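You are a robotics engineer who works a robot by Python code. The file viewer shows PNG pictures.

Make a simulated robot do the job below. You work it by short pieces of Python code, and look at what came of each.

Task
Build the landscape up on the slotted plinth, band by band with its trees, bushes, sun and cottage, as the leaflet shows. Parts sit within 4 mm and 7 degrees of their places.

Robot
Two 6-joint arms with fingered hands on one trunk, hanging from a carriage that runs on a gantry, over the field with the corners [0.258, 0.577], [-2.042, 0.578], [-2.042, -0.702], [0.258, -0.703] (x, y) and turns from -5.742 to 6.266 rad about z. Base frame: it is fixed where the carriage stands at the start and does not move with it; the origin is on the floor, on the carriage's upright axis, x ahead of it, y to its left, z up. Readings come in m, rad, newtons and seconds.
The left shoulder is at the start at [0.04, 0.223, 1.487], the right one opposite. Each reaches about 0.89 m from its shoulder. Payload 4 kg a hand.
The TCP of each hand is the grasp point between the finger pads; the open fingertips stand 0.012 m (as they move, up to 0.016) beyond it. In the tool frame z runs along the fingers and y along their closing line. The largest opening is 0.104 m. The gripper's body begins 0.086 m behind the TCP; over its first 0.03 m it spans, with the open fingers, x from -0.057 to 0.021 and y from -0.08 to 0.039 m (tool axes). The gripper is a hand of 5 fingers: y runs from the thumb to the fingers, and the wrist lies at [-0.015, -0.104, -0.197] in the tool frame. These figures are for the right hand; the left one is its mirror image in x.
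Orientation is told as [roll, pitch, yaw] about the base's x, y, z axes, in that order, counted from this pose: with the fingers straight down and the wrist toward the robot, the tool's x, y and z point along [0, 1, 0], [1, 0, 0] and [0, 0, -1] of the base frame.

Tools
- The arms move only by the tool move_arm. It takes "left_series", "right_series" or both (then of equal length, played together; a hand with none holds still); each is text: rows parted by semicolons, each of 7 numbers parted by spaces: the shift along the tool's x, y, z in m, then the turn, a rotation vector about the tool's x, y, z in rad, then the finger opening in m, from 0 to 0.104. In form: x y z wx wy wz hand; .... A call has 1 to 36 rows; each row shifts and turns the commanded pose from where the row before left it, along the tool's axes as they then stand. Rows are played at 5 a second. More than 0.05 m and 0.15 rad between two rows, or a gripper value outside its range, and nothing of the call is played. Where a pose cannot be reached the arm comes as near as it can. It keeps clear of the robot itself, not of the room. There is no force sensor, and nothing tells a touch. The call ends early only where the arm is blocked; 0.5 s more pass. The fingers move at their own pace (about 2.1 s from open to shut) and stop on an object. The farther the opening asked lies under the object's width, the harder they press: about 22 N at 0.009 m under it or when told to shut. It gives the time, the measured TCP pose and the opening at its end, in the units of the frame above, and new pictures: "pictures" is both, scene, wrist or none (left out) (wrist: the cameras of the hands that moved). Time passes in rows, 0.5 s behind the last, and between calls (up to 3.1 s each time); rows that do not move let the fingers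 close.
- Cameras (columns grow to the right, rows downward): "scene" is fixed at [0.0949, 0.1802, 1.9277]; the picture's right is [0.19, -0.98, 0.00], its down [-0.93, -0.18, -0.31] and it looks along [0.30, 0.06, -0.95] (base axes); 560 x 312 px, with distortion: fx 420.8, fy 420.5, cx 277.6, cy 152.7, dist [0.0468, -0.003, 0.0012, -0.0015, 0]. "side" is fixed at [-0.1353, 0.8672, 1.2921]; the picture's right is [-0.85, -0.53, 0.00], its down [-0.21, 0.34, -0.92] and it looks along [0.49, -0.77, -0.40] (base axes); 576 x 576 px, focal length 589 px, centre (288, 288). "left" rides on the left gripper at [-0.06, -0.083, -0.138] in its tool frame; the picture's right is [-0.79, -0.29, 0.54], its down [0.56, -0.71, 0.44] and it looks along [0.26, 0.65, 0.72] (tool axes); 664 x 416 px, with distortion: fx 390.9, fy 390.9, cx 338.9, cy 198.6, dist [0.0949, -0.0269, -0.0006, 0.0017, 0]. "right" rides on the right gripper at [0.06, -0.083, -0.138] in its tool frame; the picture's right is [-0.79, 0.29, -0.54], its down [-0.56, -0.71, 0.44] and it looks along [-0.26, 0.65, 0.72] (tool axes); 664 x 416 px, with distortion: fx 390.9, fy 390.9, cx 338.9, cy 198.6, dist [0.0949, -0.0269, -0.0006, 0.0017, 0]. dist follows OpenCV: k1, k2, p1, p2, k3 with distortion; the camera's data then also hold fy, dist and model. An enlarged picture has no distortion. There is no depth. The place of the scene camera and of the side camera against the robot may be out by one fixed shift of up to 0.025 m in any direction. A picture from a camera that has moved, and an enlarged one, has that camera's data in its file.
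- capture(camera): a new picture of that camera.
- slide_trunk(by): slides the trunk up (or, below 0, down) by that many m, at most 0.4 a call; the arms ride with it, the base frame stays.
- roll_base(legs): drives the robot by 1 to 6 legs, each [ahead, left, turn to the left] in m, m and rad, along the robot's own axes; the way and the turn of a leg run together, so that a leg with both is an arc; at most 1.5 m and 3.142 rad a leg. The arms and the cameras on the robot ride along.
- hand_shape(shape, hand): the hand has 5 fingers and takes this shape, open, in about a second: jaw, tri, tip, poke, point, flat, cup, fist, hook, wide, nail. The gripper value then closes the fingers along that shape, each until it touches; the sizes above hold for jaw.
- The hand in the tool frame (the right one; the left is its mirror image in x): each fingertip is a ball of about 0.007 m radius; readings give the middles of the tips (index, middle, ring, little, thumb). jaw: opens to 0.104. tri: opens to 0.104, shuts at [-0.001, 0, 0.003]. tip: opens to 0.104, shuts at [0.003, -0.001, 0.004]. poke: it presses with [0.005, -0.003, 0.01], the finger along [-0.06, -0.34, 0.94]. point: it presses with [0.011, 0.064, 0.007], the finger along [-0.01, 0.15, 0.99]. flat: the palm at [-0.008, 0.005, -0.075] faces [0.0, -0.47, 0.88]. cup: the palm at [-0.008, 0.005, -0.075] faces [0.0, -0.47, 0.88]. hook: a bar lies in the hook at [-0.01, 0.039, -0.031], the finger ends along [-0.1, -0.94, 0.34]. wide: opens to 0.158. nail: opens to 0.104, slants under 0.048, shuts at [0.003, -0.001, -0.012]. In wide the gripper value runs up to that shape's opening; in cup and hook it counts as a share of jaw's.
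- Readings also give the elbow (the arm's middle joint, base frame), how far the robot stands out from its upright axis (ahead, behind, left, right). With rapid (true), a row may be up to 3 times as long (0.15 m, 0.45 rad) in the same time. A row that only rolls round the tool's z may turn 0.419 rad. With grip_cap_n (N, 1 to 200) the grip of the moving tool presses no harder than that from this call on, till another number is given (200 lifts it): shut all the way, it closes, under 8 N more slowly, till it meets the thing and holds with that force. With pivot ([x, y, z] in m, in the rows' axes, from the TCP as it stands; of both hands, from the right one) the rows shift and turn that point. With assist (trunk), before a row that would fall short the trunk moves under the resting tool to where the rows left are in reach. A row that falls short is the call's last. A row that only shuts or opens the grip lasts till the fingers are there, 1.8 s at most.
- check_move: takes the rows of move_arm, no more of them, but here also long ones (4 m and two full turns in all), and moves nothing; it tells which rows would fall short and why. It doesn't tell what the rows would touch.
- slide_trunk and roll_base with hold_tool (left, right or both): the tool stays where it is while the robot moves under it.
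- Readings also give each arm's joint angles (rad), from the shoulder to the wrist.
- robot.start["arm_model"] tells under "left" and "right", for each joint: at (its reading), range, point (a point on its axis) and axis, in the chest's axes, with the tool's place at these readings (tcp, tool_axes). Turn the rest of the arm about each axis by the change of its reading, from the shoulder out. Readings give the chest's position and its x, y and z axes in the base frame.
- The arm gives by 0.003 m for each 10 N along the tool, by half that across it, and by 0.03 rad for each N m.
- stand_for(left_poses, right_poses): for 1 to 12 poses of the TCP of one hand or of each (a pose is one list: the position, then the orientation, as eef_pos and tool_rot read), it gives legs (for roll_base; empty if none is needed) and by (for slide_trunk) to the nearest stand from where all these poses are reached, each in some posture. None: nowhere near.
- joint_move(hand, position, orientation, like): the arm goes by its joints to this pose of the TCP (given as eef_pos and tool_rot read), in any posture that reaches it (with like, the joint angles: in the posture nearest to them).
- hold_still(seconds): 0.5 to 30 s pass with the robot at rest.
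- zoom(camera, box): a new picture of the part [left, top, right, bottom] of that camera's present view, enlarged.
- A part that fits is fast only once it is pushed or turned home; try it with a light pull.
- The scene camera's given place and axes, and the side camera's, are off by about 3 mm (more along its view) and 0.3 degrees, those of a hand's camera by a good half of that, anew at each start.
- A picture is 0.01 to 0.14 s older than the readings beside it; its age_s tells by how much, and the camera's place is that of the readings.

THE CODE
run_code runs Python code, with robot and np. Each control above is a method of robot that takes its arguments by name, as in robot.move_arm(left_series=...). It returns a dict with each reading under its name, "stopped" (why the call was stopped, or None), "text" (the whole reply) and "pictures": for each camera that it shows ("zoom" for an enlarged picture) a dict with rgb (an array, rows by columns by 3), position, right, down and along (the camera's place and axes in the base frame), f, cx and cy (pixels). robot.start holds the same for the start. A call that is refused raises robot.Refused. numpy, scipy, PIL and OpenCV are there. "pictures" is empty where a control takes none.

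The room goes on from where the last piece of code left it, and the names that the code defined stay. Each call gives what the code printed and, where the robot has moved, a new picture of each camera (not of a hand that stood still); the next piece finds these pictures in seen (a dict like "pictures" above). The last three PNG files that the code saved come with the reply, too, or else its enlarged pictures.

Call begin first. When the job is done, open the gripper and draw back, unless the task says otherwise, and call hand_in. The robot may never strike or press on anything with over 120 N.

Request:
begin()

```text
The code runs in /workdir/runs/start0.
time: 0.0
left_eef_pos: [0.2992, 0.4159, 1.0118]
left_tool_rot: [0.001, 0.001, 0.0]
left_opening: 0.1035
left_shape: jaw
left_fingertips: [[-0.0107, 0.0577, 0.0029], [0.0108, 0.0588, 0.004], [0.0312, 0.0585, 0.0], [0.0551, 0.055, -0.0185], [-0.0003, -0.0596, 0.0014]]
left_joint angles: [-0.855, 0.976, 0.0, 2.133, 0.103, -0.604, 0.89]
left_elbow: [-0.0854, 0.5089, 1.3376]
right_eef_pos: [0.4862, -0.387, 1.0369]
right_tool_rot: [-0.001, -0.001, -0.002]
right_opening: 0.1039
right_shape: jaw
right_fingertips: [[0.0114, 0.0581, 0.0033], [-0.01, 0.0582, 0.0044], [-0.0311, 0.0589, 0.0005], [-0.0549, 0.0549, -0.0181], [-0.0002, -0.0597, 0.0021]]
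right_joint angles: [0.005, 0.421, 0.0, 1.866, 0.358, -1.203, 0.127]
right_elbow: [0.0714, -0.3632, 1.1734]
trunk travel left (down, up): [-0.74, 0.06]
robot x, y, heading: [-0.0027, 0.0002, 0.004]
stands out: [0.562, 0.161, 0.589, 0.448]
chest position: [0.0002, 0.0, 1.4874]
chest axes: [[1.0, 0.0, 0.0], [0.0, 1.0, 0.0], [0.0, 0.0, 1.0]]
at 0 s; pictures: scene, right, left, side
```

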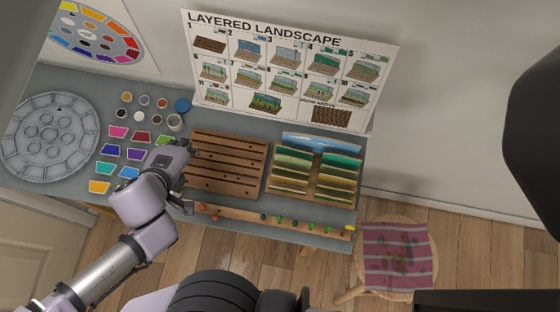

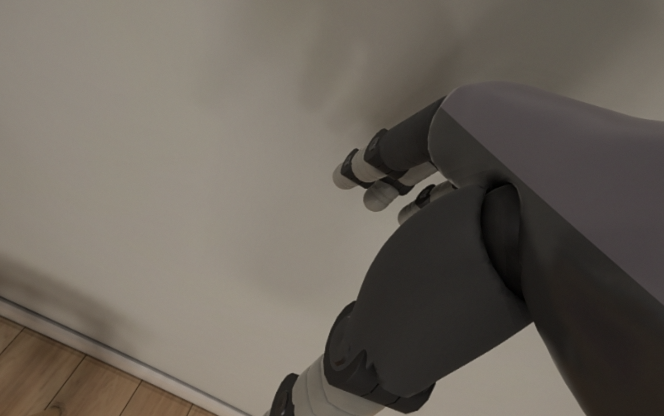

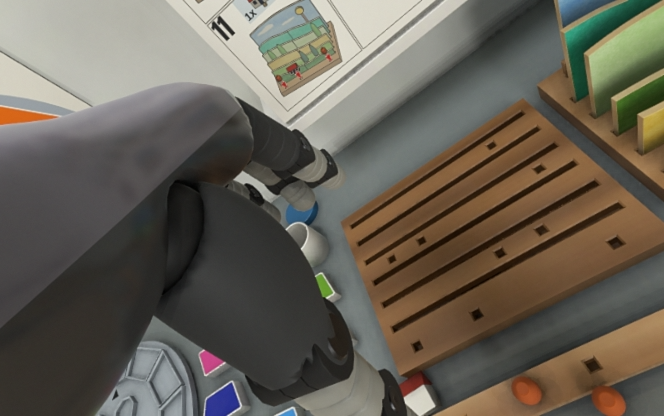

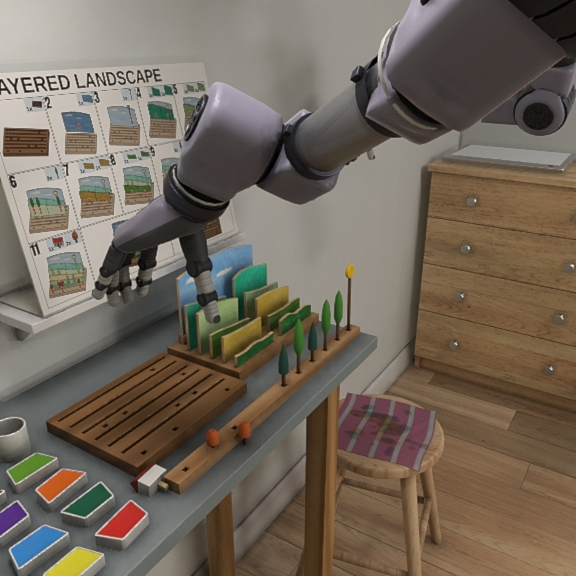

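```python
import json
print(robot.start.keys())
print(robot.start['text'] if 'text' in robot.start else '')
print(json.dumps(robot.start['arm_model'],default=str)[:3000])
r=robot.zoom(camera='scene',box=[175,0,405,140])
r=robot.zoom(camera='scene',box=[170,120,370,250])
r=robot.zoom(camera='side',box=[0,60,250,330])
```

```text
dict_keys(['stopped', 'text', 'time', 'left_eef_pos', 'left_tool_rot', 'left_opening', 'left_shape', 'left_fingertips', 'left_joint angles', 'left_elbow', 'right_eef_pos', 'right_tool_rot', 'right_opening', 'right_shape', 'right_fingertips', 'right_joint angles', 'right_elbow', 'trunk travel left (down, up)', 'robot x, y, heading', 'stands out', 'chest position', 'chest axes', 'pictures', 'arm_model'])
time: 0.0
left_eef_pos: [0.2992, 0.4159, 1.0118]
left_tool_rot: [0.001, 0.001, 0.0]
left_opening: 0.1035
left_shape: jaw
left_fingertips: [[-0.0107, 0.0577, 0.0029], [0.0108, 0.0588, 0.004], [0.0312, 0.0585, 0.0], [0.0551, 0.055, -0.0185], [-0.0003, -0.0596, 0.0014]]
left_joint angles: [-0.855, 0.976, 0.0, 2.133, 0.103, -0.604, 0.89]
left_elbow: [-0.0854, 0.5089, 1.3376]
right_eef_pos: [0.4862, -0.387, 1.0369]
right_tool_rot: [-0.001, -0.001, -0.002]
right_opening: 0.1039
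right_shape: jaw
right_fingertips: [[0.0114, 0.0581, 0.0033], [-0.01, 0.0582, 0.0044], [-0.0311, 0.0589, 0.0005], [-0.0549, 0.0549, -0.0181], [-0.0002, -0.0597, 0.0021]]
right_joint angles: [0.005, 0.421, 0.0, 1.866, 0.358, -1.203, 0.127]
right_elbow: [0.0714, -0.3632, 1.1734]
trunk travel left (down, up): [-0.74, 0.06]
robot x, y, heading: [-0.0027, 0.0002, 0.004]
stands out: [0.562, 0.161, 0.589, 0.448]
chest position: [0.0002, 0.0, 1.4874]
chest axes: [[1.0, 0.0, 0.0], [0.0, 1.0, 0.0], [0.0, 0.0, 1.0]]
{"left": {"at": [-0.85521, 0.97616, 0.0, 2.13262, 0.10228, -0.60319, 0.89047], "range": [[-1.15192, 2.96706], [-0.40143, 2.56563], [0.0, 0.0], [0.03491, 2.51327], [-2.86234, 2.86234], [-2.00713, 2.00713], [-3.00197, 3.00197]], "point": [[0.04, 0.1524, 0.0], [0.04, 0.223, 0.0], [-0.0037, 0.3085, -0.0379], [-0.0856, 0.508, -0.1493], [-0.0088, 0.4857, -0.2147], [0.194, 0.4323, -0.2784], [0.2271, 0.4323, -0.3224]], "axis": [[0.0, -1.0, 0.0], [0.656, 0.0, -0.7547], [0.0, 0.0, 0.0], [-0.6252, -0.5602, -0.5434], [-0.7804, 0.4412, 0.443], [-0.621, -0.6289, -0.4677], [-0.6018, 0.0003, 0.7986]], "slides": [false, false, false, false, false, false, false], "tcp": [0.2984, 0.4173, -0.4757], "tool_axes": [[0.0003, 1.0, -0.0002], [1.0, -0.0003, 0.0], [0.0, -0.0002, -1.0]]}, "right": {"at": [0.00454, 0.42097, 0.0, 1.86523, 0.35849, -1.20253, 0.12706], "range": [[-1.15192, 2.96706], [-0.40143, 2.56563], [0.0, 0.0], [0.03491, 2.51327], [-2.86234, 2.86234], [-2.00713, 2.00713], [-3.00197, 3.00197]], "point": [[0.04, -0.1523, 0.0], [0.04, -0.223, 0.0], [0.0404, -0.2652, -0.0942], [0.0717, -0.3636, -0.3139], [0.1751, -0.3637, -0.3137], [0.3821, -0.4009, -0.2524], [0.4152, -0.4009, -0.2963]], "axis": [[0.0, -1.0, 0.0], [-1.0, 0.0, -0.0045], [0.0, 0.0, 0.0], [-0.0018, -0.9127, 0.4086], [0.9558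, 0.1186, 0.2691], [0.1015, -0.9919, 0.0766], [0.6016, -0.0002, -0.7988]], "slides": [false, false, false, false, false, false, false], "tcp": [0.4865, -0.3859, -0.4497], "tool_axes": [[-0.0003, 1.0, -0.0004], [1.0, 0.0003, -0.0002], [-0.0002, -0.0004, -1.0]]}}
at 0 s; pictures: 002_zoom.png, 003_zoom.png, 004_zoom.png
```

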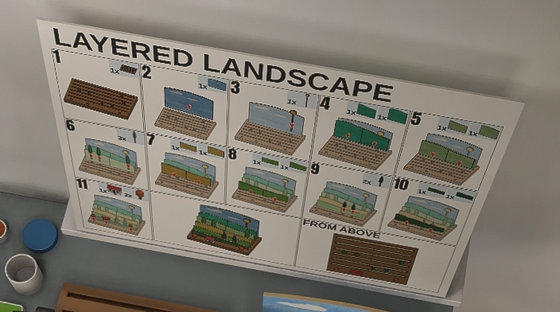

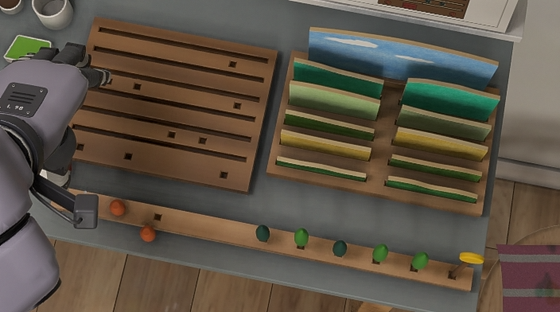

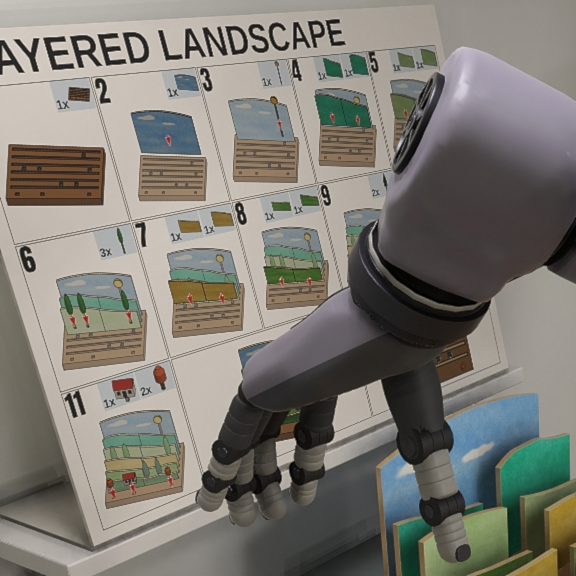

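```python
from PIL import Image
import cv2, os
print(os.listdir('.'))
def Z(cam,box):
    r=robot.zoom(camera=cam,box=list(box))
    return r['pictures']['zoom']
def save(img,name,scale=1):
    if isinstance(img,dict): img=img['rgb']
    im=Image.fromarray(np.asarray(img).astype(np.uint8))
    if scale!=1: im=im.resize((int(im.width*scale),int(im.height*scale)),Image.LANCZOS)
    im.save(name)
a=Z('scene',[185,15,305,82]); print({k:(v if k!='rgb' else v.shape) for k,v in a.items()})
save(a,'a.png',2)
save(Z('scene',[280,30,400,97]),'b.png',2)
save(Z('scene',[240,70,360,137]),'c.png',2)
```

```text
['now.json', '.link', '.new', '.mark', '.shown', 'printed.txt', 'pics']
{'position': array([0.0949, 0.1802, 1.9277]), 'right': array([ 0.1892, -0.9819,  0.    ]), 'down': array([-0.9335, -0.1799, -0.3102]), 'along': array([ 0.3046,  0.0587, -0.9507]), 'f': 1966.6, 'cx': 431.4, 'cy': 641.4, 'age_s': 0.11, 'rgb': (312, 560, 3)}
at 0 s; pictures: a.png, b.png, c.png
```

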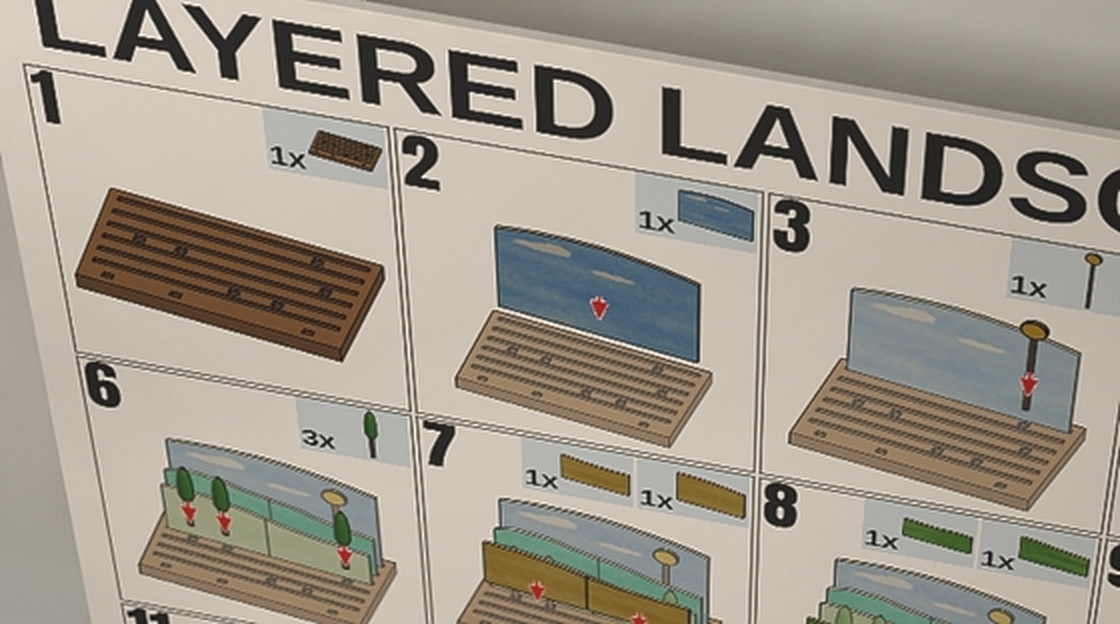

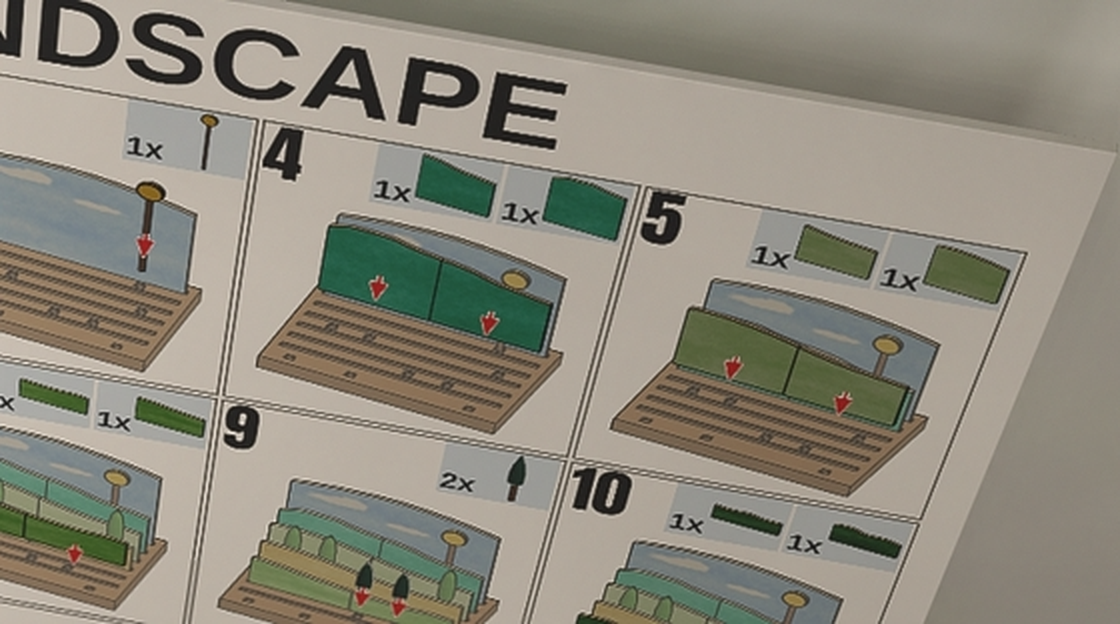

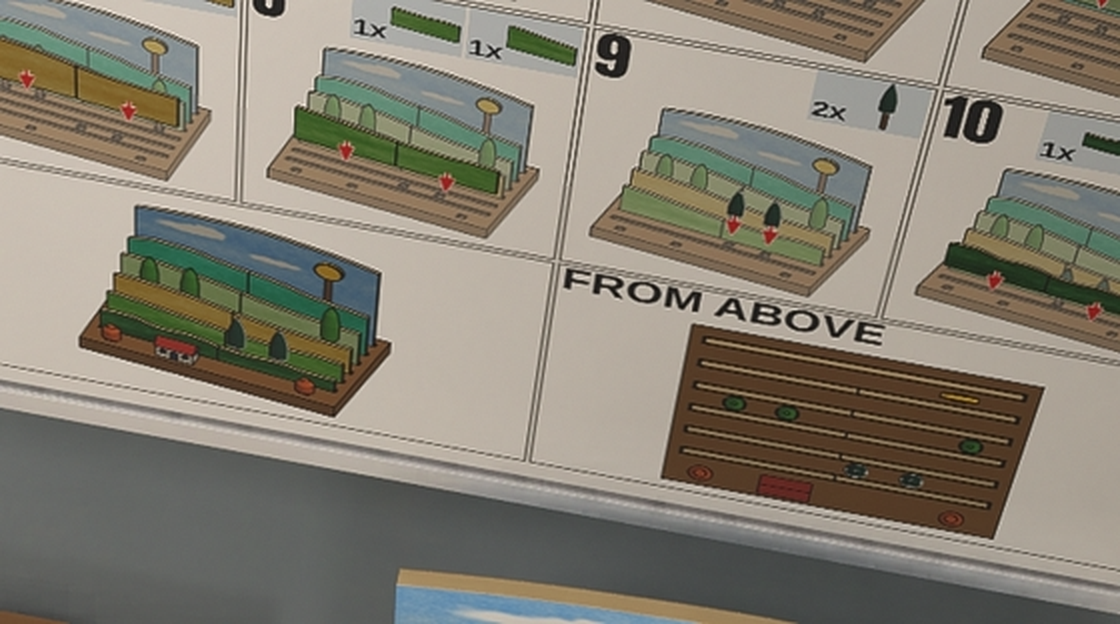

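```python
save(Z('side',[150,225,330,405]),'a.png',1.6)
save(Z('side',[120,400,280,520]),'b.png',1.6)
save(Z('side',[260,250,380,400]),'c.png',1.6)
```

```text
at 0 s; pictures: a.png, b.png, c.png
```

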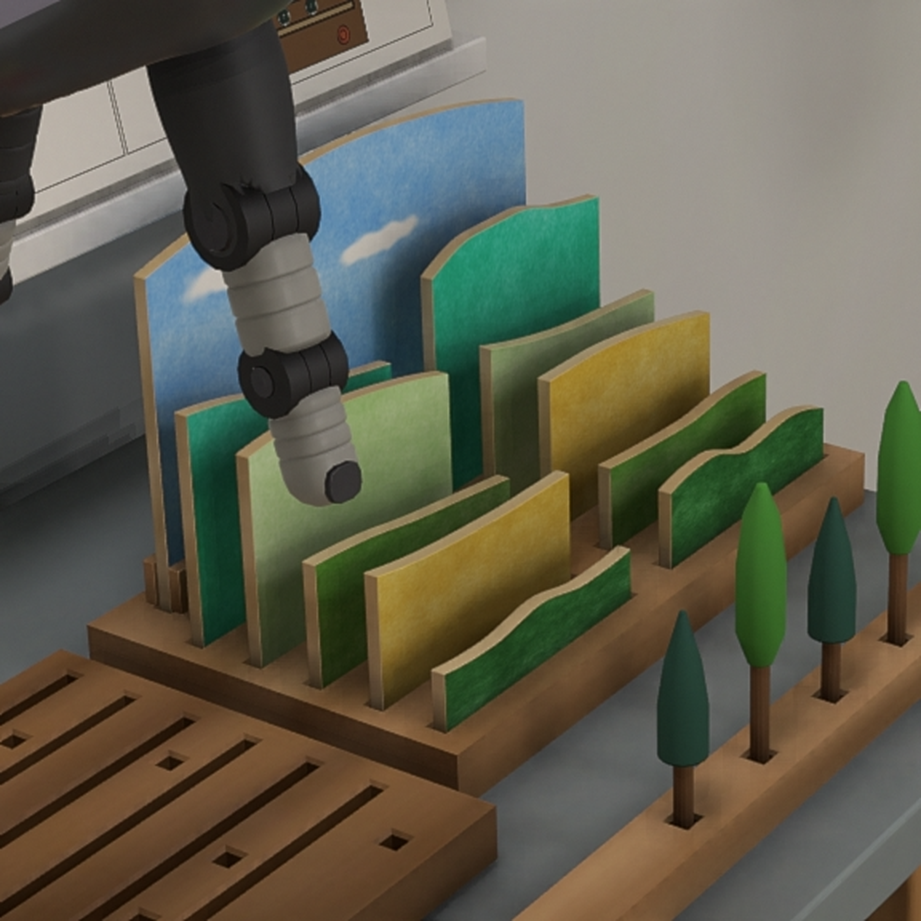

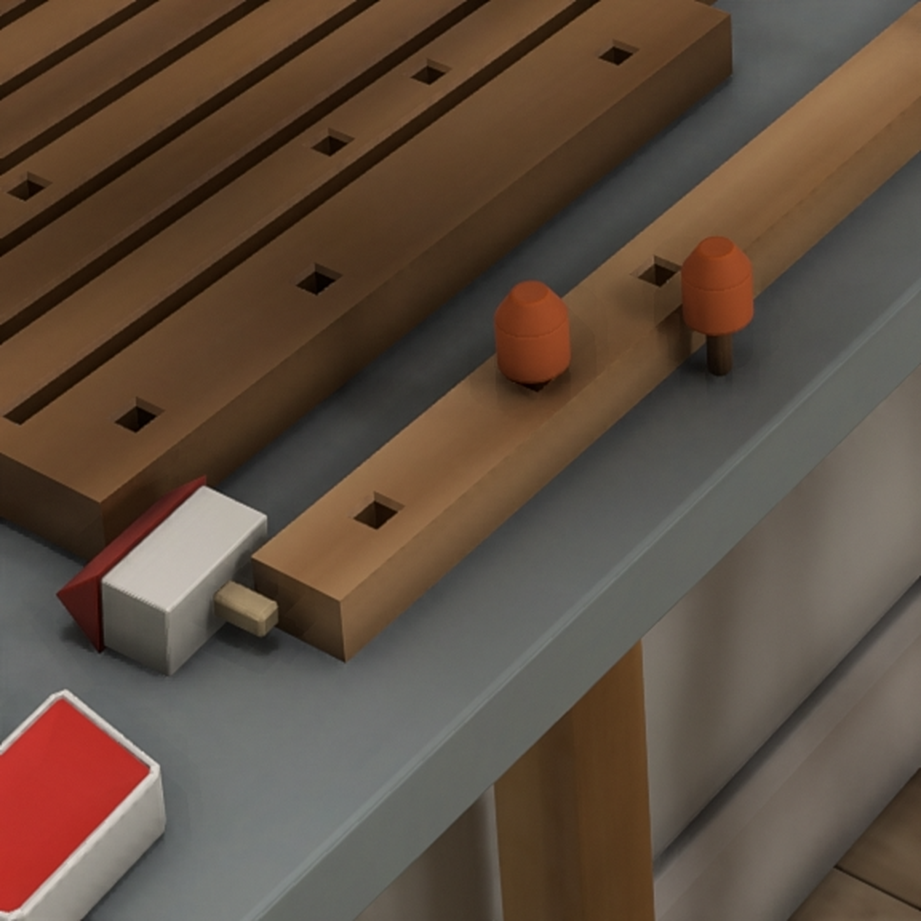

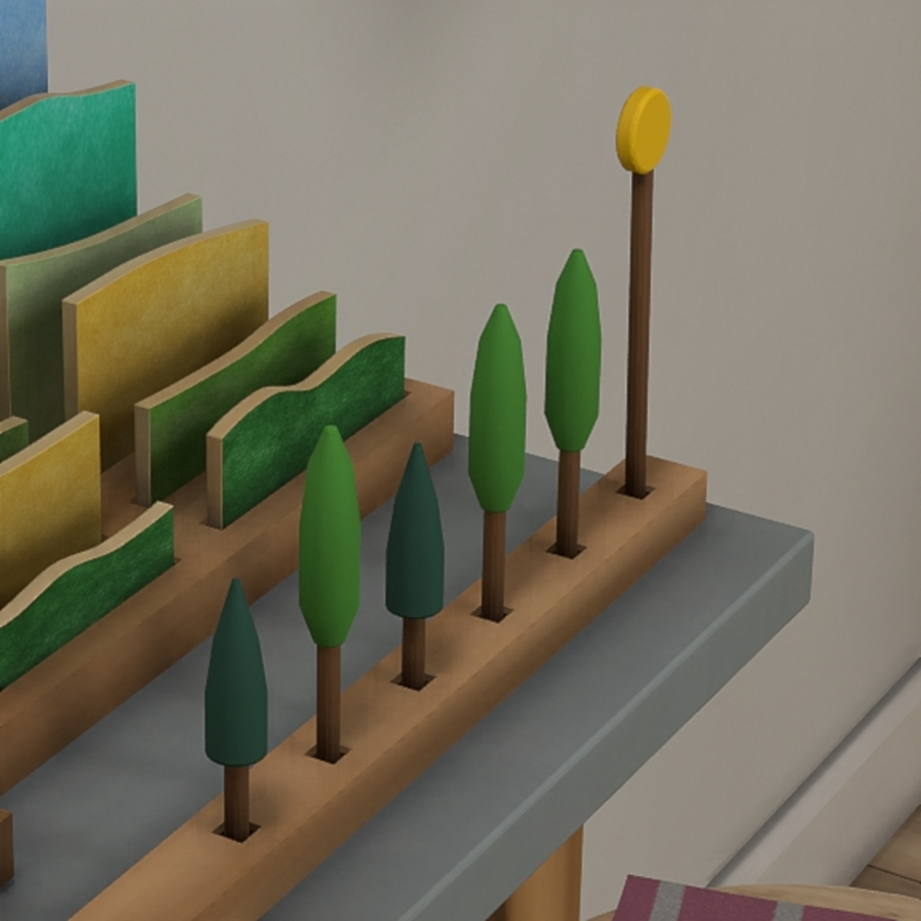

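```python
print(open('now.json').read()[:600])
for k,v in robot.start['pictures'].items(): print(k,{kk:vv for kk,vv in v.items() if kk!='rgb'})
from scipy.spatial.transform import Rotation as Rot
def ray(p,u,v):
    x=(u-p['cx'])/p['f']; y=(v-p['cy'])/p.get('fy',p['f'])
    if p.get('dist') is not None:
        K=np.array([[p['f'],0,p['cx']],[0,p.get('fy',p['f']),p['cy']],[0,0,1]])
        x,y=cv2.undistortPoints(np.array([[[u,v]]],float),K,np.array(p['dist'],float))[0,0]
    R=camR(p)
    d=R@np.array([x,y,1.]); return np.array(p['position'],float),d/np.linalg.norm(d)
def camR(p):
    R=np.column_stack([p['right'],p['down'],p['along']]).astype(float)
    U,_,Vt=np.linalg.svd(R); return U@Vt
def proj(p,X):
    X=np.atleast_2d(np.array(X,float)); c=(X-np.array(p['position']))@camR(p)
    x=c[:,0]/c[:,2]; y=c[:,1]/c[:,2]
    if p.get('dist') is not None:
        k1,k2,p1,p2,k3=p['dist']; r2=x*x+y*y; s=1+k1*r2+k2*r2**2+k3*r2**3
        x,y=x*s+2*p1*x*y+p2*(r2+2*x*x), y*s+p1*(r2+2*y*y)+2*p2*x*y
    return np.column_stack([x*p['f']+p['cx'],y*p.get('fy',p['f'])+p['cy']])
def tri(obs):
    A=np.zeros((3,3));b=np.zeros(3);rs=[]
    for p,u,v in obs:
        o,d=ray(p,u,v);M=np.eye(3)-np.outer(d,d);A+=M;b+=M@o;rs.append((o,d))
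    X=np.linalg.solve(A,b)
    return X,[float(np.linalg.norm((np.eye(3)-np.outer(d,d))@(X-o))) for o,d in rs]
def onz(p,u,v,z):
    o,d=ray(p,u,v); return o+d*(z-o[2])/d[2]
np.set_printoptions(precision=4,suppress=True,linewidth=160)
s1=Z('scene',[170,120,280,210]); save(s1,'a.png',2)
d1=Z('side',[40,330,260,490]); save(d1,'b.png',2)
print(s1['rgb'].shape,d1['rgb'].shape)
```

```text
{"scene": "pics/001_scene", "right": "pics/001_right", "left": "pics/001_left", "side": "pics/001_side"}
scene {'position': array([0.0949, 0.1802, 1.9277]), 'right': array([ 0.1892, -0.9819,  0.    ]), 'down': array([-0.9335, -0.1799, -0.3102]), 'along': array([ 0.3046,  0.0587, -0.9507]), 'f': 420.8, 'cx': 277.6, 'cy': 152.7, 'fy': 420.5, 'dist': array([ 0.0468, -0.003 ,  0.0012, -0.0015,  0.    ]), 'model': 'radial', 'age_s': 0.11}
right {'position': array([ 0.4014, -0.3261,  1.1747]), 'right': array([ 0.288 , -0.788 ,  0.5441]), 'down': array([-0.706 , -0.5586, -0.4353]), 'along': array([ 0.647 , -0.2588, -0.7173]), 'f': 390.9, 'cx': 338.9, 'cy': 198.6, 'fy': 390.9, 'dist': array([ 0.0949, -0.0269, -0.0006,  0.0017,  0.    ]), 'model': 'radial', 'age_s': 0.141}
left {'position': array([0.2147, 0.3589, 1.1508]), 'right': array([-0.2876, -0.7894, -0.5424]), 'down': array([-0.707 ,  0.5571, -0.4357]), 'along': array([ 0.6461,  0.2581, -0.7184]), 'f': 390.9, 'cx': 338.9, 'cy': 198.6, 'fy': 390.9, 'dist': array([ 0.0949, -0.0269, -0.0006,  0.0017,  0.    ]), 'model': 'radial', 'age_s': 0.136}
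side {'position': array([-0.1353,  0.8672,  1.2921]), 'right': array([-0.8451, -0.5346,  0.    ]), 'down': array([-0.2134,  0.3373, -0.9169]), 'along': array([ 0.4902, -0.7749, -0.3992]), 'f': 588.7, 'cx': 288.0, 'cy': 288.0, 'age_s': 0.117}
(312, 560, 3) (576, 576, 3)
at 0 s; pictures: a.png, b.png
```

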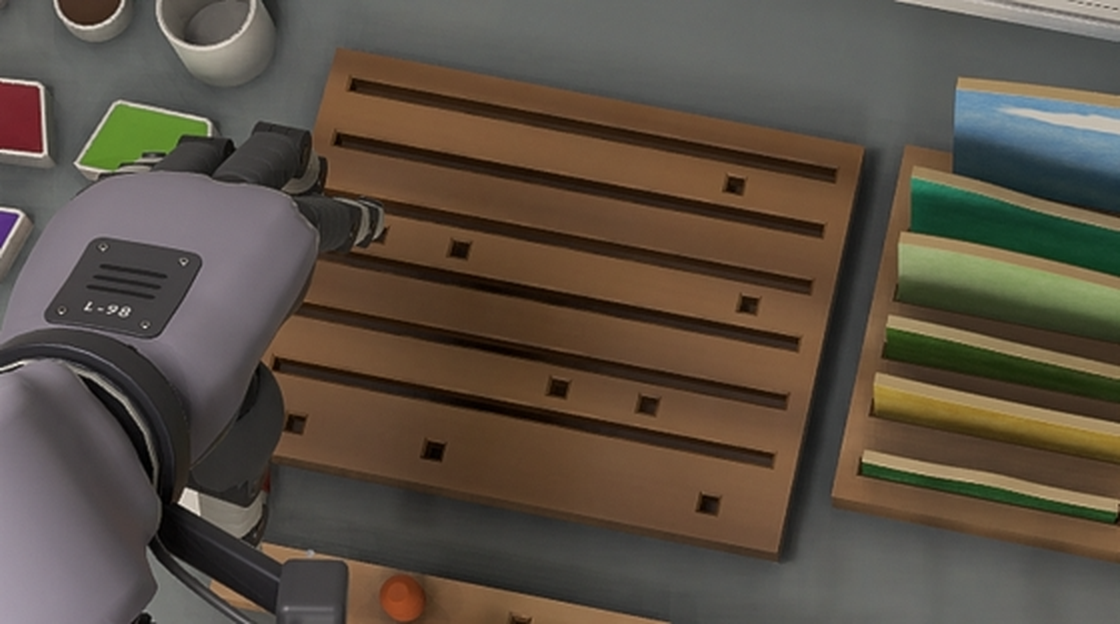

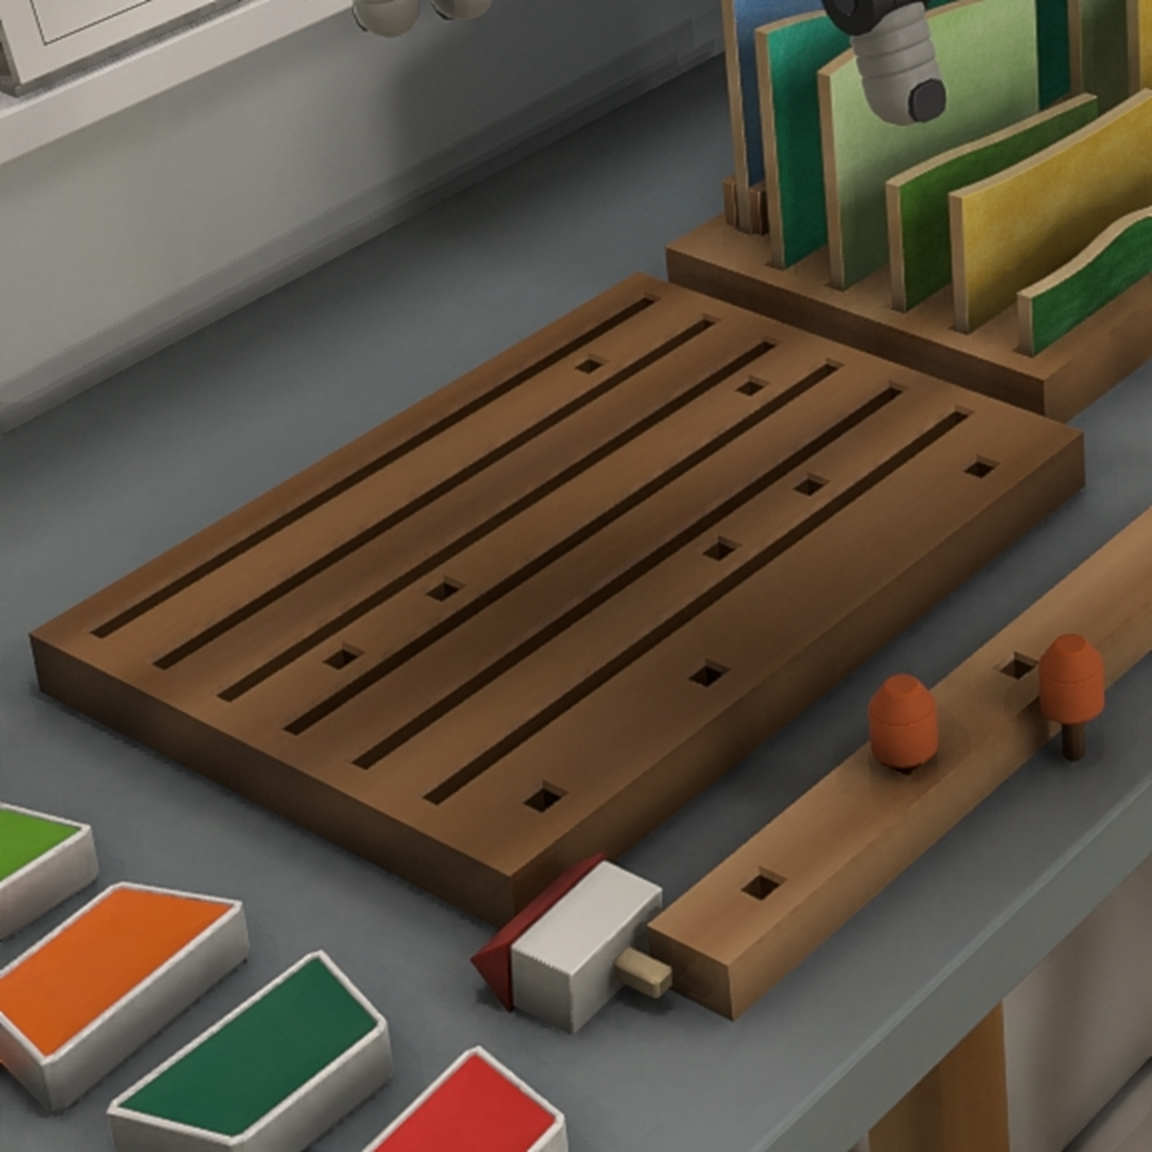

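```python
def T2(a,b,pa=s1,pb=d1,s=2): 
    return tri([(pa,a[0]/s,a[1]/s),(pb,b[0]/s,b[1]/s)])
pts={'sun':((734,185),(591,364)),'popR':((749,304),(751,386)),'popM':((460,249),(445,589)),'fir1':((559,387),(720,548)),'fir2':((648,404),(811,485)),
'bushR':((708,503),(980,467)),'cot':((433,450),(708,673)),'bushL':((295,423),(545,797)),'BL':((337,48),(30,636)),'BR':((864,148),(637,272)),'FR':((779,555),(1083,433)),
'rackFL':((832,499),(1044,374)),'rackBL':((905,147),(667,248)),'bush1top':((401,594),(901,683))}
for k,(a,b) in pts.items(): print(k,*T2(a,b))
```

```text
sun [0.4516 0.3255 0.8212] [0.0008586418410999474, 0.0008586418410998365]
popR [0.4043 0.3094 0.821 ] [0.0006460621080745382, 0.0006460621080744504]
popM [0.4044 0.4268 0.8217] [0.0009442297319222422, 0.0009442297319223867]
fir1 [0.3566 0.3754 0.8218] [0.0007754639621594764, 0.0007754639621593647]
fir2 [0.3564 0.3396 0.8214] [0.000983430591356759, 0.000983430591356902]
bushR [0.3224 0.3083 0.8216] [0.0006788098710667058, 0.0006788098710666737]
cot [0.3225 0.4176 0.8224] [0.0008475481034119322, 0.0008475481034119469]
bushL [0.3227 0.473  0.8224] [0.0009393966917703283, 0.0009393966917702229]
BL [0.4786 0.4964 0.8212] [0.0010833275007972978, 0.0010833275007971314]
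BR [0.4778 0.2778 0.8206] [0.0001230804688940002, 0.0001230804688940664]
FR [0.3087 0.2777 0.8205] [0.0002692346850913753, 0.0002692346850913741]
rackFL [0.3337 0.2619 0.8232] [0.0004283333609433896, 0.0004283333609434942]
rackBL [0.4811 0.2615 0.8204] [0.0004672934448682816, 0.0004672934448682404]
bush1top [0.2632 0.4128 0.8401] [7.384347912627657e-05, 7.384347912626863e-05]
at 0 s; pictures: none, as the robot has not moved
```

```python
R0=np.array([[0,1,0],[1,0,0],[0,0,-1.]]).T
def RPY(r,p,y): return Rot.from_euler('xyz',[r,p,y]).as_matrix()@R0
def toRPY(R): return Rot.from_matrix(R@R0.T).as_euler('xyz')
ST=dict(robot.start)
CMD={}
def meas(h,st=None):
    st=st or ST
    return np.array(st[h+'_eef_pos'],float),RPY(*st[h+'_tool_rot'])
def sync(h):
    p,R=meas(h); CMD[h]=dict(p=p,R=R,o=CMD.get(h,{}).get('o',0.104))
for h in('left','right'): sync(h)
def upd(r):
    global ST
    for k,v in r.items():
        if k not in('pictures',): ST[k]=v
    return r
def mkrows(h,wps,step=0.03,astep=0.1,start=None):
    c=dict(start or CMD[h]); rows=[]
    p,R,o=c['p'].copy(),c['R'].copy(),c['o']
    for w in wps:
        P=np.array(w.get('p',p),float); Q=w.get('R',R); O=w.get('o',o)
        rv=Rot.from_matrix(R.T@Q).as_rotvec()
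        n=max(1,int(np.ceil(np.linalg.norm(P-p)/w.get('step',step)-1e-6)),int(np.ceil(np.linalg.norm(rv)/w.get('astep',astep)-1e-6)),w.get('n',1))
        p0=p.copy();o0=o
        for i in range(n):
            pn=p0+(P-p0)*(i+1)/n
            d=R.T@(pn-p)
            rows.append([*d,*(rv/n),O if not w.get('ramp') else o0+(O-o0)*(i+1)/n])
            R=R@Rot.from_rotvec(rv/n).as_matrix(); p=pn
        o=O
    return rows,dict(p=p,R=R,o=o)
def txt(rows): return '; '.join(' '.join('%.6f'%x for x in r) for r in rows)
LOG=[]
def show(h):
    p,R=meas(h); c=CMD[h]
    print(h,'t=%.1f'%ST['time'],'pos',p,'rpy',np.array(ST[h+'_tool_rot']),'open',ST[h+'_opening'],'| meas-cmd mm',np.round((p-c['p'])*1000,1),'mrad',np.round(Rot.from_matrix(R@c['R'].T).as_rotvec()*1000,1))
def go(h,wps,step=0.03,astep=0.1,pictures='none',quiet=False,**kw):
    if isinstance(wps,dict): wps=[wps]
    rows,end=mkrows(h,wps,step,astep)
    for i in range(0,len(rows),36):
        r=upd(robot.move_arm(**{h+'_series':txt(rows[i:i+36])},pictures=pictures,**kw))
        if r['stopped']:
            print('STOPPED',r['stopped']); print(r['text']); CMD[h]['o']=end['o']; sync(h); raise RuntimeError('stopped')
    CMD[h]=end
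    LOG.append((h,ST['time'],end['p'].copy(),end['R'].copy(),*meas(h)))
    if not quiet: show(h)
    return r
def chk(h,wps):
    if isinstance(wps,dict): wps=[wps]
    rows,end=mkrows(h,wps,0.1,0.3)
    r=robot.check_move(**{h+'_series':txt(rows)}); print(r['text']); return r
chk('left',dict(p=[0.22,0.60,1.10],R=RPY(0,0,0)))
r=go('left',[dict(p=[0.27,0.45,1.10],R=RPY(0,0,0)),dict(p=[0.24,0.58,1.10])])
print(r['text'])
```

```text
left hand would fall short: row 1, 2, 3 (row 1: the arm can't take that pose from this posture; short by 0.06 m and 0.0 rad; the last pose is in reach with the trunk moved by -0.55 m; with assist the robot looks for a place from which the rows are in reach)
left fingertips at the last pose, as now bent (base frame): [[0.277, 0.591, 1.096], [0.278, 0.612, 1.095], [0.278, 0.633, 1.099], [0.274, 0.657, 1.117], [0.16, 0.602, 1.097]]
left t=0.8 pos [0.2945 0.4213 1.0222] rpy [ 0.003  0.    -0.003] open 0.1035 | meas-cmd mm [  54.5 -158.7  -77.8] mrad [ 3. -0. -3.]
time: 0.8
left_eef_pos: [0.2945, 0.4213, 1.0222]
left_tool_rot: [0.003, 0.0, -0.003]
left_opening: 0.1035
left_shape: jaw
left_fingertips: [[-0.0107, 0.0577, 0.0029], [0.0108, 0.0588, 0.004], [0.0312, 0.0585, 0.0], [0.0551, 0.055, -0.0185], [-0.0003, -0.0596, 0.0014]]
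left_joint angles: [-1.056, 1.283, 0.0, 2.084, -0.271, -0.494, 1.517]
left_elbow: [-0.0281, 0.5521, 1.4148]
left hand out of reach, approached as far as the arm can: row 1 (row 1: the arm can't take that pose from this posture; short by 0.011 m and 0.0 rad)
right_eef_pos: [0.4861, -0.3871, 1.0369]
right_tool_rot: [-0.001, -0.001, -0.002]
right_opening: 0.1036
right_shape: jaw
right_fingertips: [[0.0114, 0.0581, 0.0033], [-0.01, 0.0582, 0.0044], [-0.0311, 0.0589, 0.0005], [-0.0549, 0.0549, -0.0181], [-0.0002, -0.0597, 0.0021]]
right_joint angles: [0.005, 0.421, 0.0, 1.866, 0.36, -1.204, 0.127]
right_elbow: [0.072, -0.3649, 1.1728]
left joints allow a turn about the tool's z of: [0.0, -1.92]
trunk travel left (down, up): [-0.74, 0.06]
robot x, y, heading: [-0.0027, 0.0002, 0.004]
stands out: [0.562, 0.1, 0.629, 0.448]
chest position: [0.0001, -0.0001, 1.4869]
chest axes: [[1.0, 0.0, -0.0002], [0.0, 1.0, -0.0001], [0.0002, 0.0001, 1.0]]
at 1 s; pictures: scene, left, side
```

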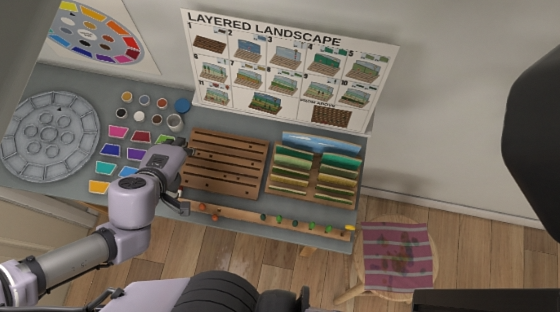

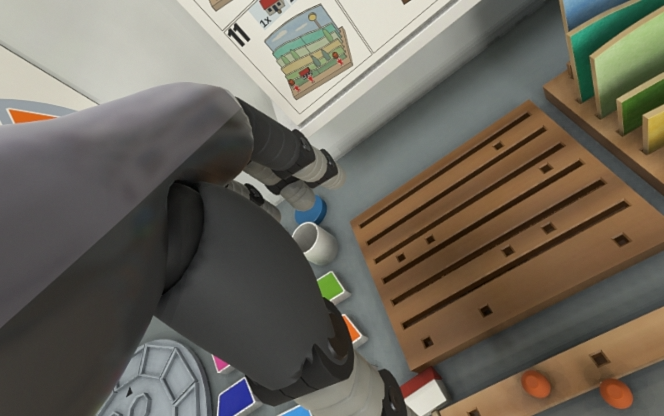

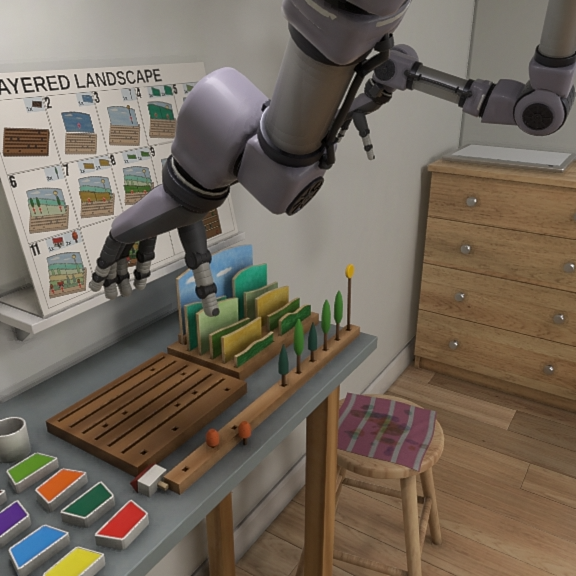

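```python
AM=robot.start['arm_model']
from scipy.optimize import least_squares
def fk(h,q):
    m=AM[h]; R=np.eye(3); t=np.zeros(3); P=[]
    for i in range(7):
        a=np.array(m['axis'][i],float); pt=np.array(m['point'][i],float)
        P.append(R@pt+t)
        if np.linalg.norm(a)<0.5: continue
        Ri=Rot.from_rotvec(a/np.linalg.norm(a)*(q[i]-m['at'][i])).as_matrix()
        t=R@(pt-Ri@pt)+t; R=R@Ri
    return R@np.array(m['tcp'])+t, R@np.array(m['tool_axes']).T, P
IDX=[0,1,3,4,5,6]
def ik(h,p,R,chest,q0,yaw=0):
    Rc=Rot.from_euler('z',yaw).as_matrix()
    pl=Rc.T@(np.array(p)-np.array(chest)); Rl=Rc.T@R
    rg=np.array(AM[h]['range'])[IDX]
    def f(x):
        q=np.zeros(7);q[IDX]=x;a,B,_=fk(h,q)
        return np.r_[a-pl,0.2*Rot.from_matrix(B@Rl.T).as_rotvec()]
    x0=np.clip(np.array(q0)[IDX],rg[:,0]+1e-3,rg[:,1]-1e-3)
    s=least_squares(f,x0,bounds=(rg[:,0],rg[:,1]),max_nfev=60)
    q=np.zeros(7);q[IDX]=s.x
    sv=np.linalg.svd(s.jac)[1][-1]
    return q,np.linalg.norm(s.fun),np.min(np.minimum(s.x-rg[:,0],rg[:,1]-s.x)),sv
sync('left')
print(fk('left',ST['left_joint angles'])[0]+ST['chest position'], ST['left_eef_pos'])
print(fk('right',ST['right_joint angles'])[0]+ST['chest position'], ST['right_eef_pos'])
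qL=AM['left']['at'];qR=AM['right']['at']
import time;t0=time.time()
for dz in(0.5,0.6,0.66):
  for x in(0.35,0.45,0.55,0.65):
    s=''
    for y in(-0.1,0.05,0.2,0.35,0.5):
        q,e,mg,sv=ik('left',[x,y,-dz],RPY(0,0,0),[0,0,0],[0,0.4,0,1.8,-0.3,-1.2,-0.1])
        s+=' | e%.3f m%.2f s%.3f'%(e,mg,sv)
    print(dz,x,s)
print(time.time()-t0)
```

```text
[0.2951 0.4217 1.0232] [0.2945, 0.4213, 1.0222]
[ 0.4866 -0.3856  1.0375] [0.4861, -0.3871, 1.0369]
0.5 0.35  | e0.172 m0.00 s0.092 | e0.086 m0.00 s0.089 | e0.000 m0.06 s0.084 | e0.000 m0.40 s0.079 | e0.000 m0.53 s0.048
0.5 0.45  | e0.150 m0.00 s0.098 | e0.066 m0.00 s0.096 | e0.000 m0.15 s0.093 | e0.000 m0.64 s0.092 | e0.000 m0.86 s0.076
0.5 0.55  | e0.118 m0.00 s0.077 | e0.036 m0.00 s0.090 | e0.000 m0.22 s0.096 | e0.000 m0.61 s0.099 | e0.000 m0.93 s0.081
0.5 0.65  | e0.062 m0.00 s0.003 | e0.000 m0.01 s0.067 | e0.000 m0.26 s0.088 | e0.000 m0.55 s0.089 | e0.000 m0.50 s0.027
0.6 0.35  | e0.140 m0.00 s0.061 | e0.059 m0.00 s0.078 | e0.000 m0.17 s0.080 | e0.000 m0.66 s0.083 | e0.000 m0.78 s0.054
0.6 0.45  | e0.120 m0.00 s0.066 | e0.037 m0.00 s0.067 | e0.000 m0.22 s0.079 | e0.000 m0.61 s0.084 | e0.000 m0.93 s0.063
0.6 0.55  | e0.042 m0.00 s0.003 | e0.002 m0.00 s0.053 | e0.000 m0.26 s0.073 | e0.000 m0.56 s0.078 | e0.000 m0.79 s0.049
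0.6 0.65  | e0.057 m0.00 s0.003 | e0.009 m0.00 s0.001 | e0.000 m0.29 s0.040 | e0.001 m0.20 s0.000 | e0.039 m0.25 s0.000
0.66 0.35  | e0.046 m0.00 s0.043 | e0.037 m0.00 s0.041 | e0.000 m0.22 s0.060 | e0.000 m0.61 s0.066 | e0.000 m0.91 s0.045
0.66 0.45  | e0.039 m0.00 s0.001 | e0.008 m0.00 s0.036 | e0.000 m0.25 s0.060 | e0.000 m0.57 s0.066 | e0.000 m0.86 s0.047
0.66 0.55  | e0.033 m0.00 s0.003 | e0.000 m0.07 s0.028 | e0.000 m0.28 s0.049 | e0.000 m0.54 s0.055 | e0.014 m0.28 s0.000
0.66 0.65  | e0.088 m0.00 s0.003 | e0.045 m0.00 s0.002 | e0.028 m0.08 s0.000 | e0.036 m0.19 s0.000 | e0.072 m0.24 s0.000
2.3970370292663574
at 1 s; pictures: none, as the robot has not moved
```

```python
sd=seen['side']; sc=seen['scene']
b=onz(sd,415,362,0);print('dresser foot',b)
def ony(p,u,v,y):
    o,d=ray(p,u,v); return o+d*(y-o[1])/d[1]
def onx(p,u,v,x):
    o,d=ray(p,u,v); return o+d*(x-o[0])/d[0]
print('dresser top',ony(sd,428,168,b[1]), onz(sd,575,425,0))
print('wall foot',onz(sd,400,372,0),onz(sd,240,500,0))
print('leaflet TR',tri([(sc,399,46),(sd,205,62)]))
print('leaflet BL',tri([(sc,194,106),(sd,42,316)]))
print('ledge R',tri([(sc,372,134),(sd,244,231)]))
print('table FR',tri([(sc,351,251),(sd,377,338)]))
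print('sun',tri([(sc,350,228),(sd,350,271)]))
print('sky TR',tri([(sc,361,141),(sd,252,244)]))
print('sky TL',tri([(sc,283,132),(sd,177,279)]))
```

```text
dresser foot [ 0.5706 -1.2623  0.    ]
dresser top [ 0.5945 -1.2623  0.8265] [-0.0752 -1.1515  0.    ]
wall foot [ 0.5935 -1.1525  0.    ] [ 0.719  -0.2131  0.    ]
leaflet TR (array([0.5574, 0.04  , 1.2459]), [0.00240757184938869, 0.0024075718493888395])
leaflet BL (array([0.4855, 0.4681, 0.9621]), [0.00012990282031450704, 0.00012990282031437875])
ledge R (array([0.4997, 0.0197, 0.9494]), [0.000965722423832985, 0.000965722423833272])
table FR (array([0.2251, 0.009 , 0.7967]), [0.0029135225577730166, 0.0029135225577729845])
sun (array([0.2653, 0.0389, 0.9251]), [0.0005659387503178453, 0.0005659387503178116])
sky TR (array([0.4755, 0.0391, 0.9356]), [0.007475324934444037, 0.007475324934444023])
sky TL (array([0.4692, 0.2384, 0.9356]), [0.00012619704382222025, 0.00012619704382215964])
at 1 s; pictures: none, as the robot has not moved
```

```python
r=upd(robot.roll_base(legs=[[-0.15,-0.12,0]]))
print(r['text']); sync('left'); sync('right')
s2=Z('scene',[160,70,270,150]); save(s2,'a.png',2)
d2=Z('side',[0,220,130,350]); save(d2,'b.png',1.5)
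d3=Z('side',[160,200,290,330]); save(d3,'c.png',1.5)
```

```text
time: 2.5
left_eef_pos: [0.1443, 0.3022, 1.0234]
left_tool_rot: [0.004, 0.0, -0.007]
left_opening: 0.1036
left_shape: jaw
left_fingertips: [[-0.0107, 0.0577, 0.0029], [0.0108, 0.0588, 0.004], [0.0312, 0.0585, 0.0], [0.0551, 0.055, -0.0185], [-0.0003, -0.0596, 0.0014]]
left_joint angles: [-1.054, 1.283, 0.0, 2.086, -0.267, -0.496, 1.513]
left_elbow: [-0.1804, 0.4375, 1.4119]
right_eef_pos: [0.3317, -0.5059, 1.0374]
right_tool_rot: [0.0, 0.001, -0.006]
right_opening: 0.1036
right_shape: jaw
right_fingertips: [[0.0114, 0.0581, 0.0033], [-0.01, 0.0582, 0.0044], [-0.0311, 0.0589, 0.0005], [-0.0549, 0.0549, -0.0181], [-0.0002, -0.0597, 0.0021]]
right_joint angles: [0.005, 0.422, 0.0, 1.866, 0.36, -1.203, 0.127]
right_elbow: [-0.0846, -0.4842, 1.1714]
trunk travel left (down, up): [-0.739, 0.061]
robot x, y, heading: [-0.1514, -0.121, -0.002]
stands out: [0.563, 0.1, 0.629, 0.448]
chest position: [-0.1518, -0.1174, 1.4876]
chest axes: [[1.0, -0.0052, 0.0], [0.0052, 1.0, 0.0001], [0.0, -0.0001, 1.0]]
at 3 s; pictures: scene, right, left, side, a.png, b.png, c.png
```

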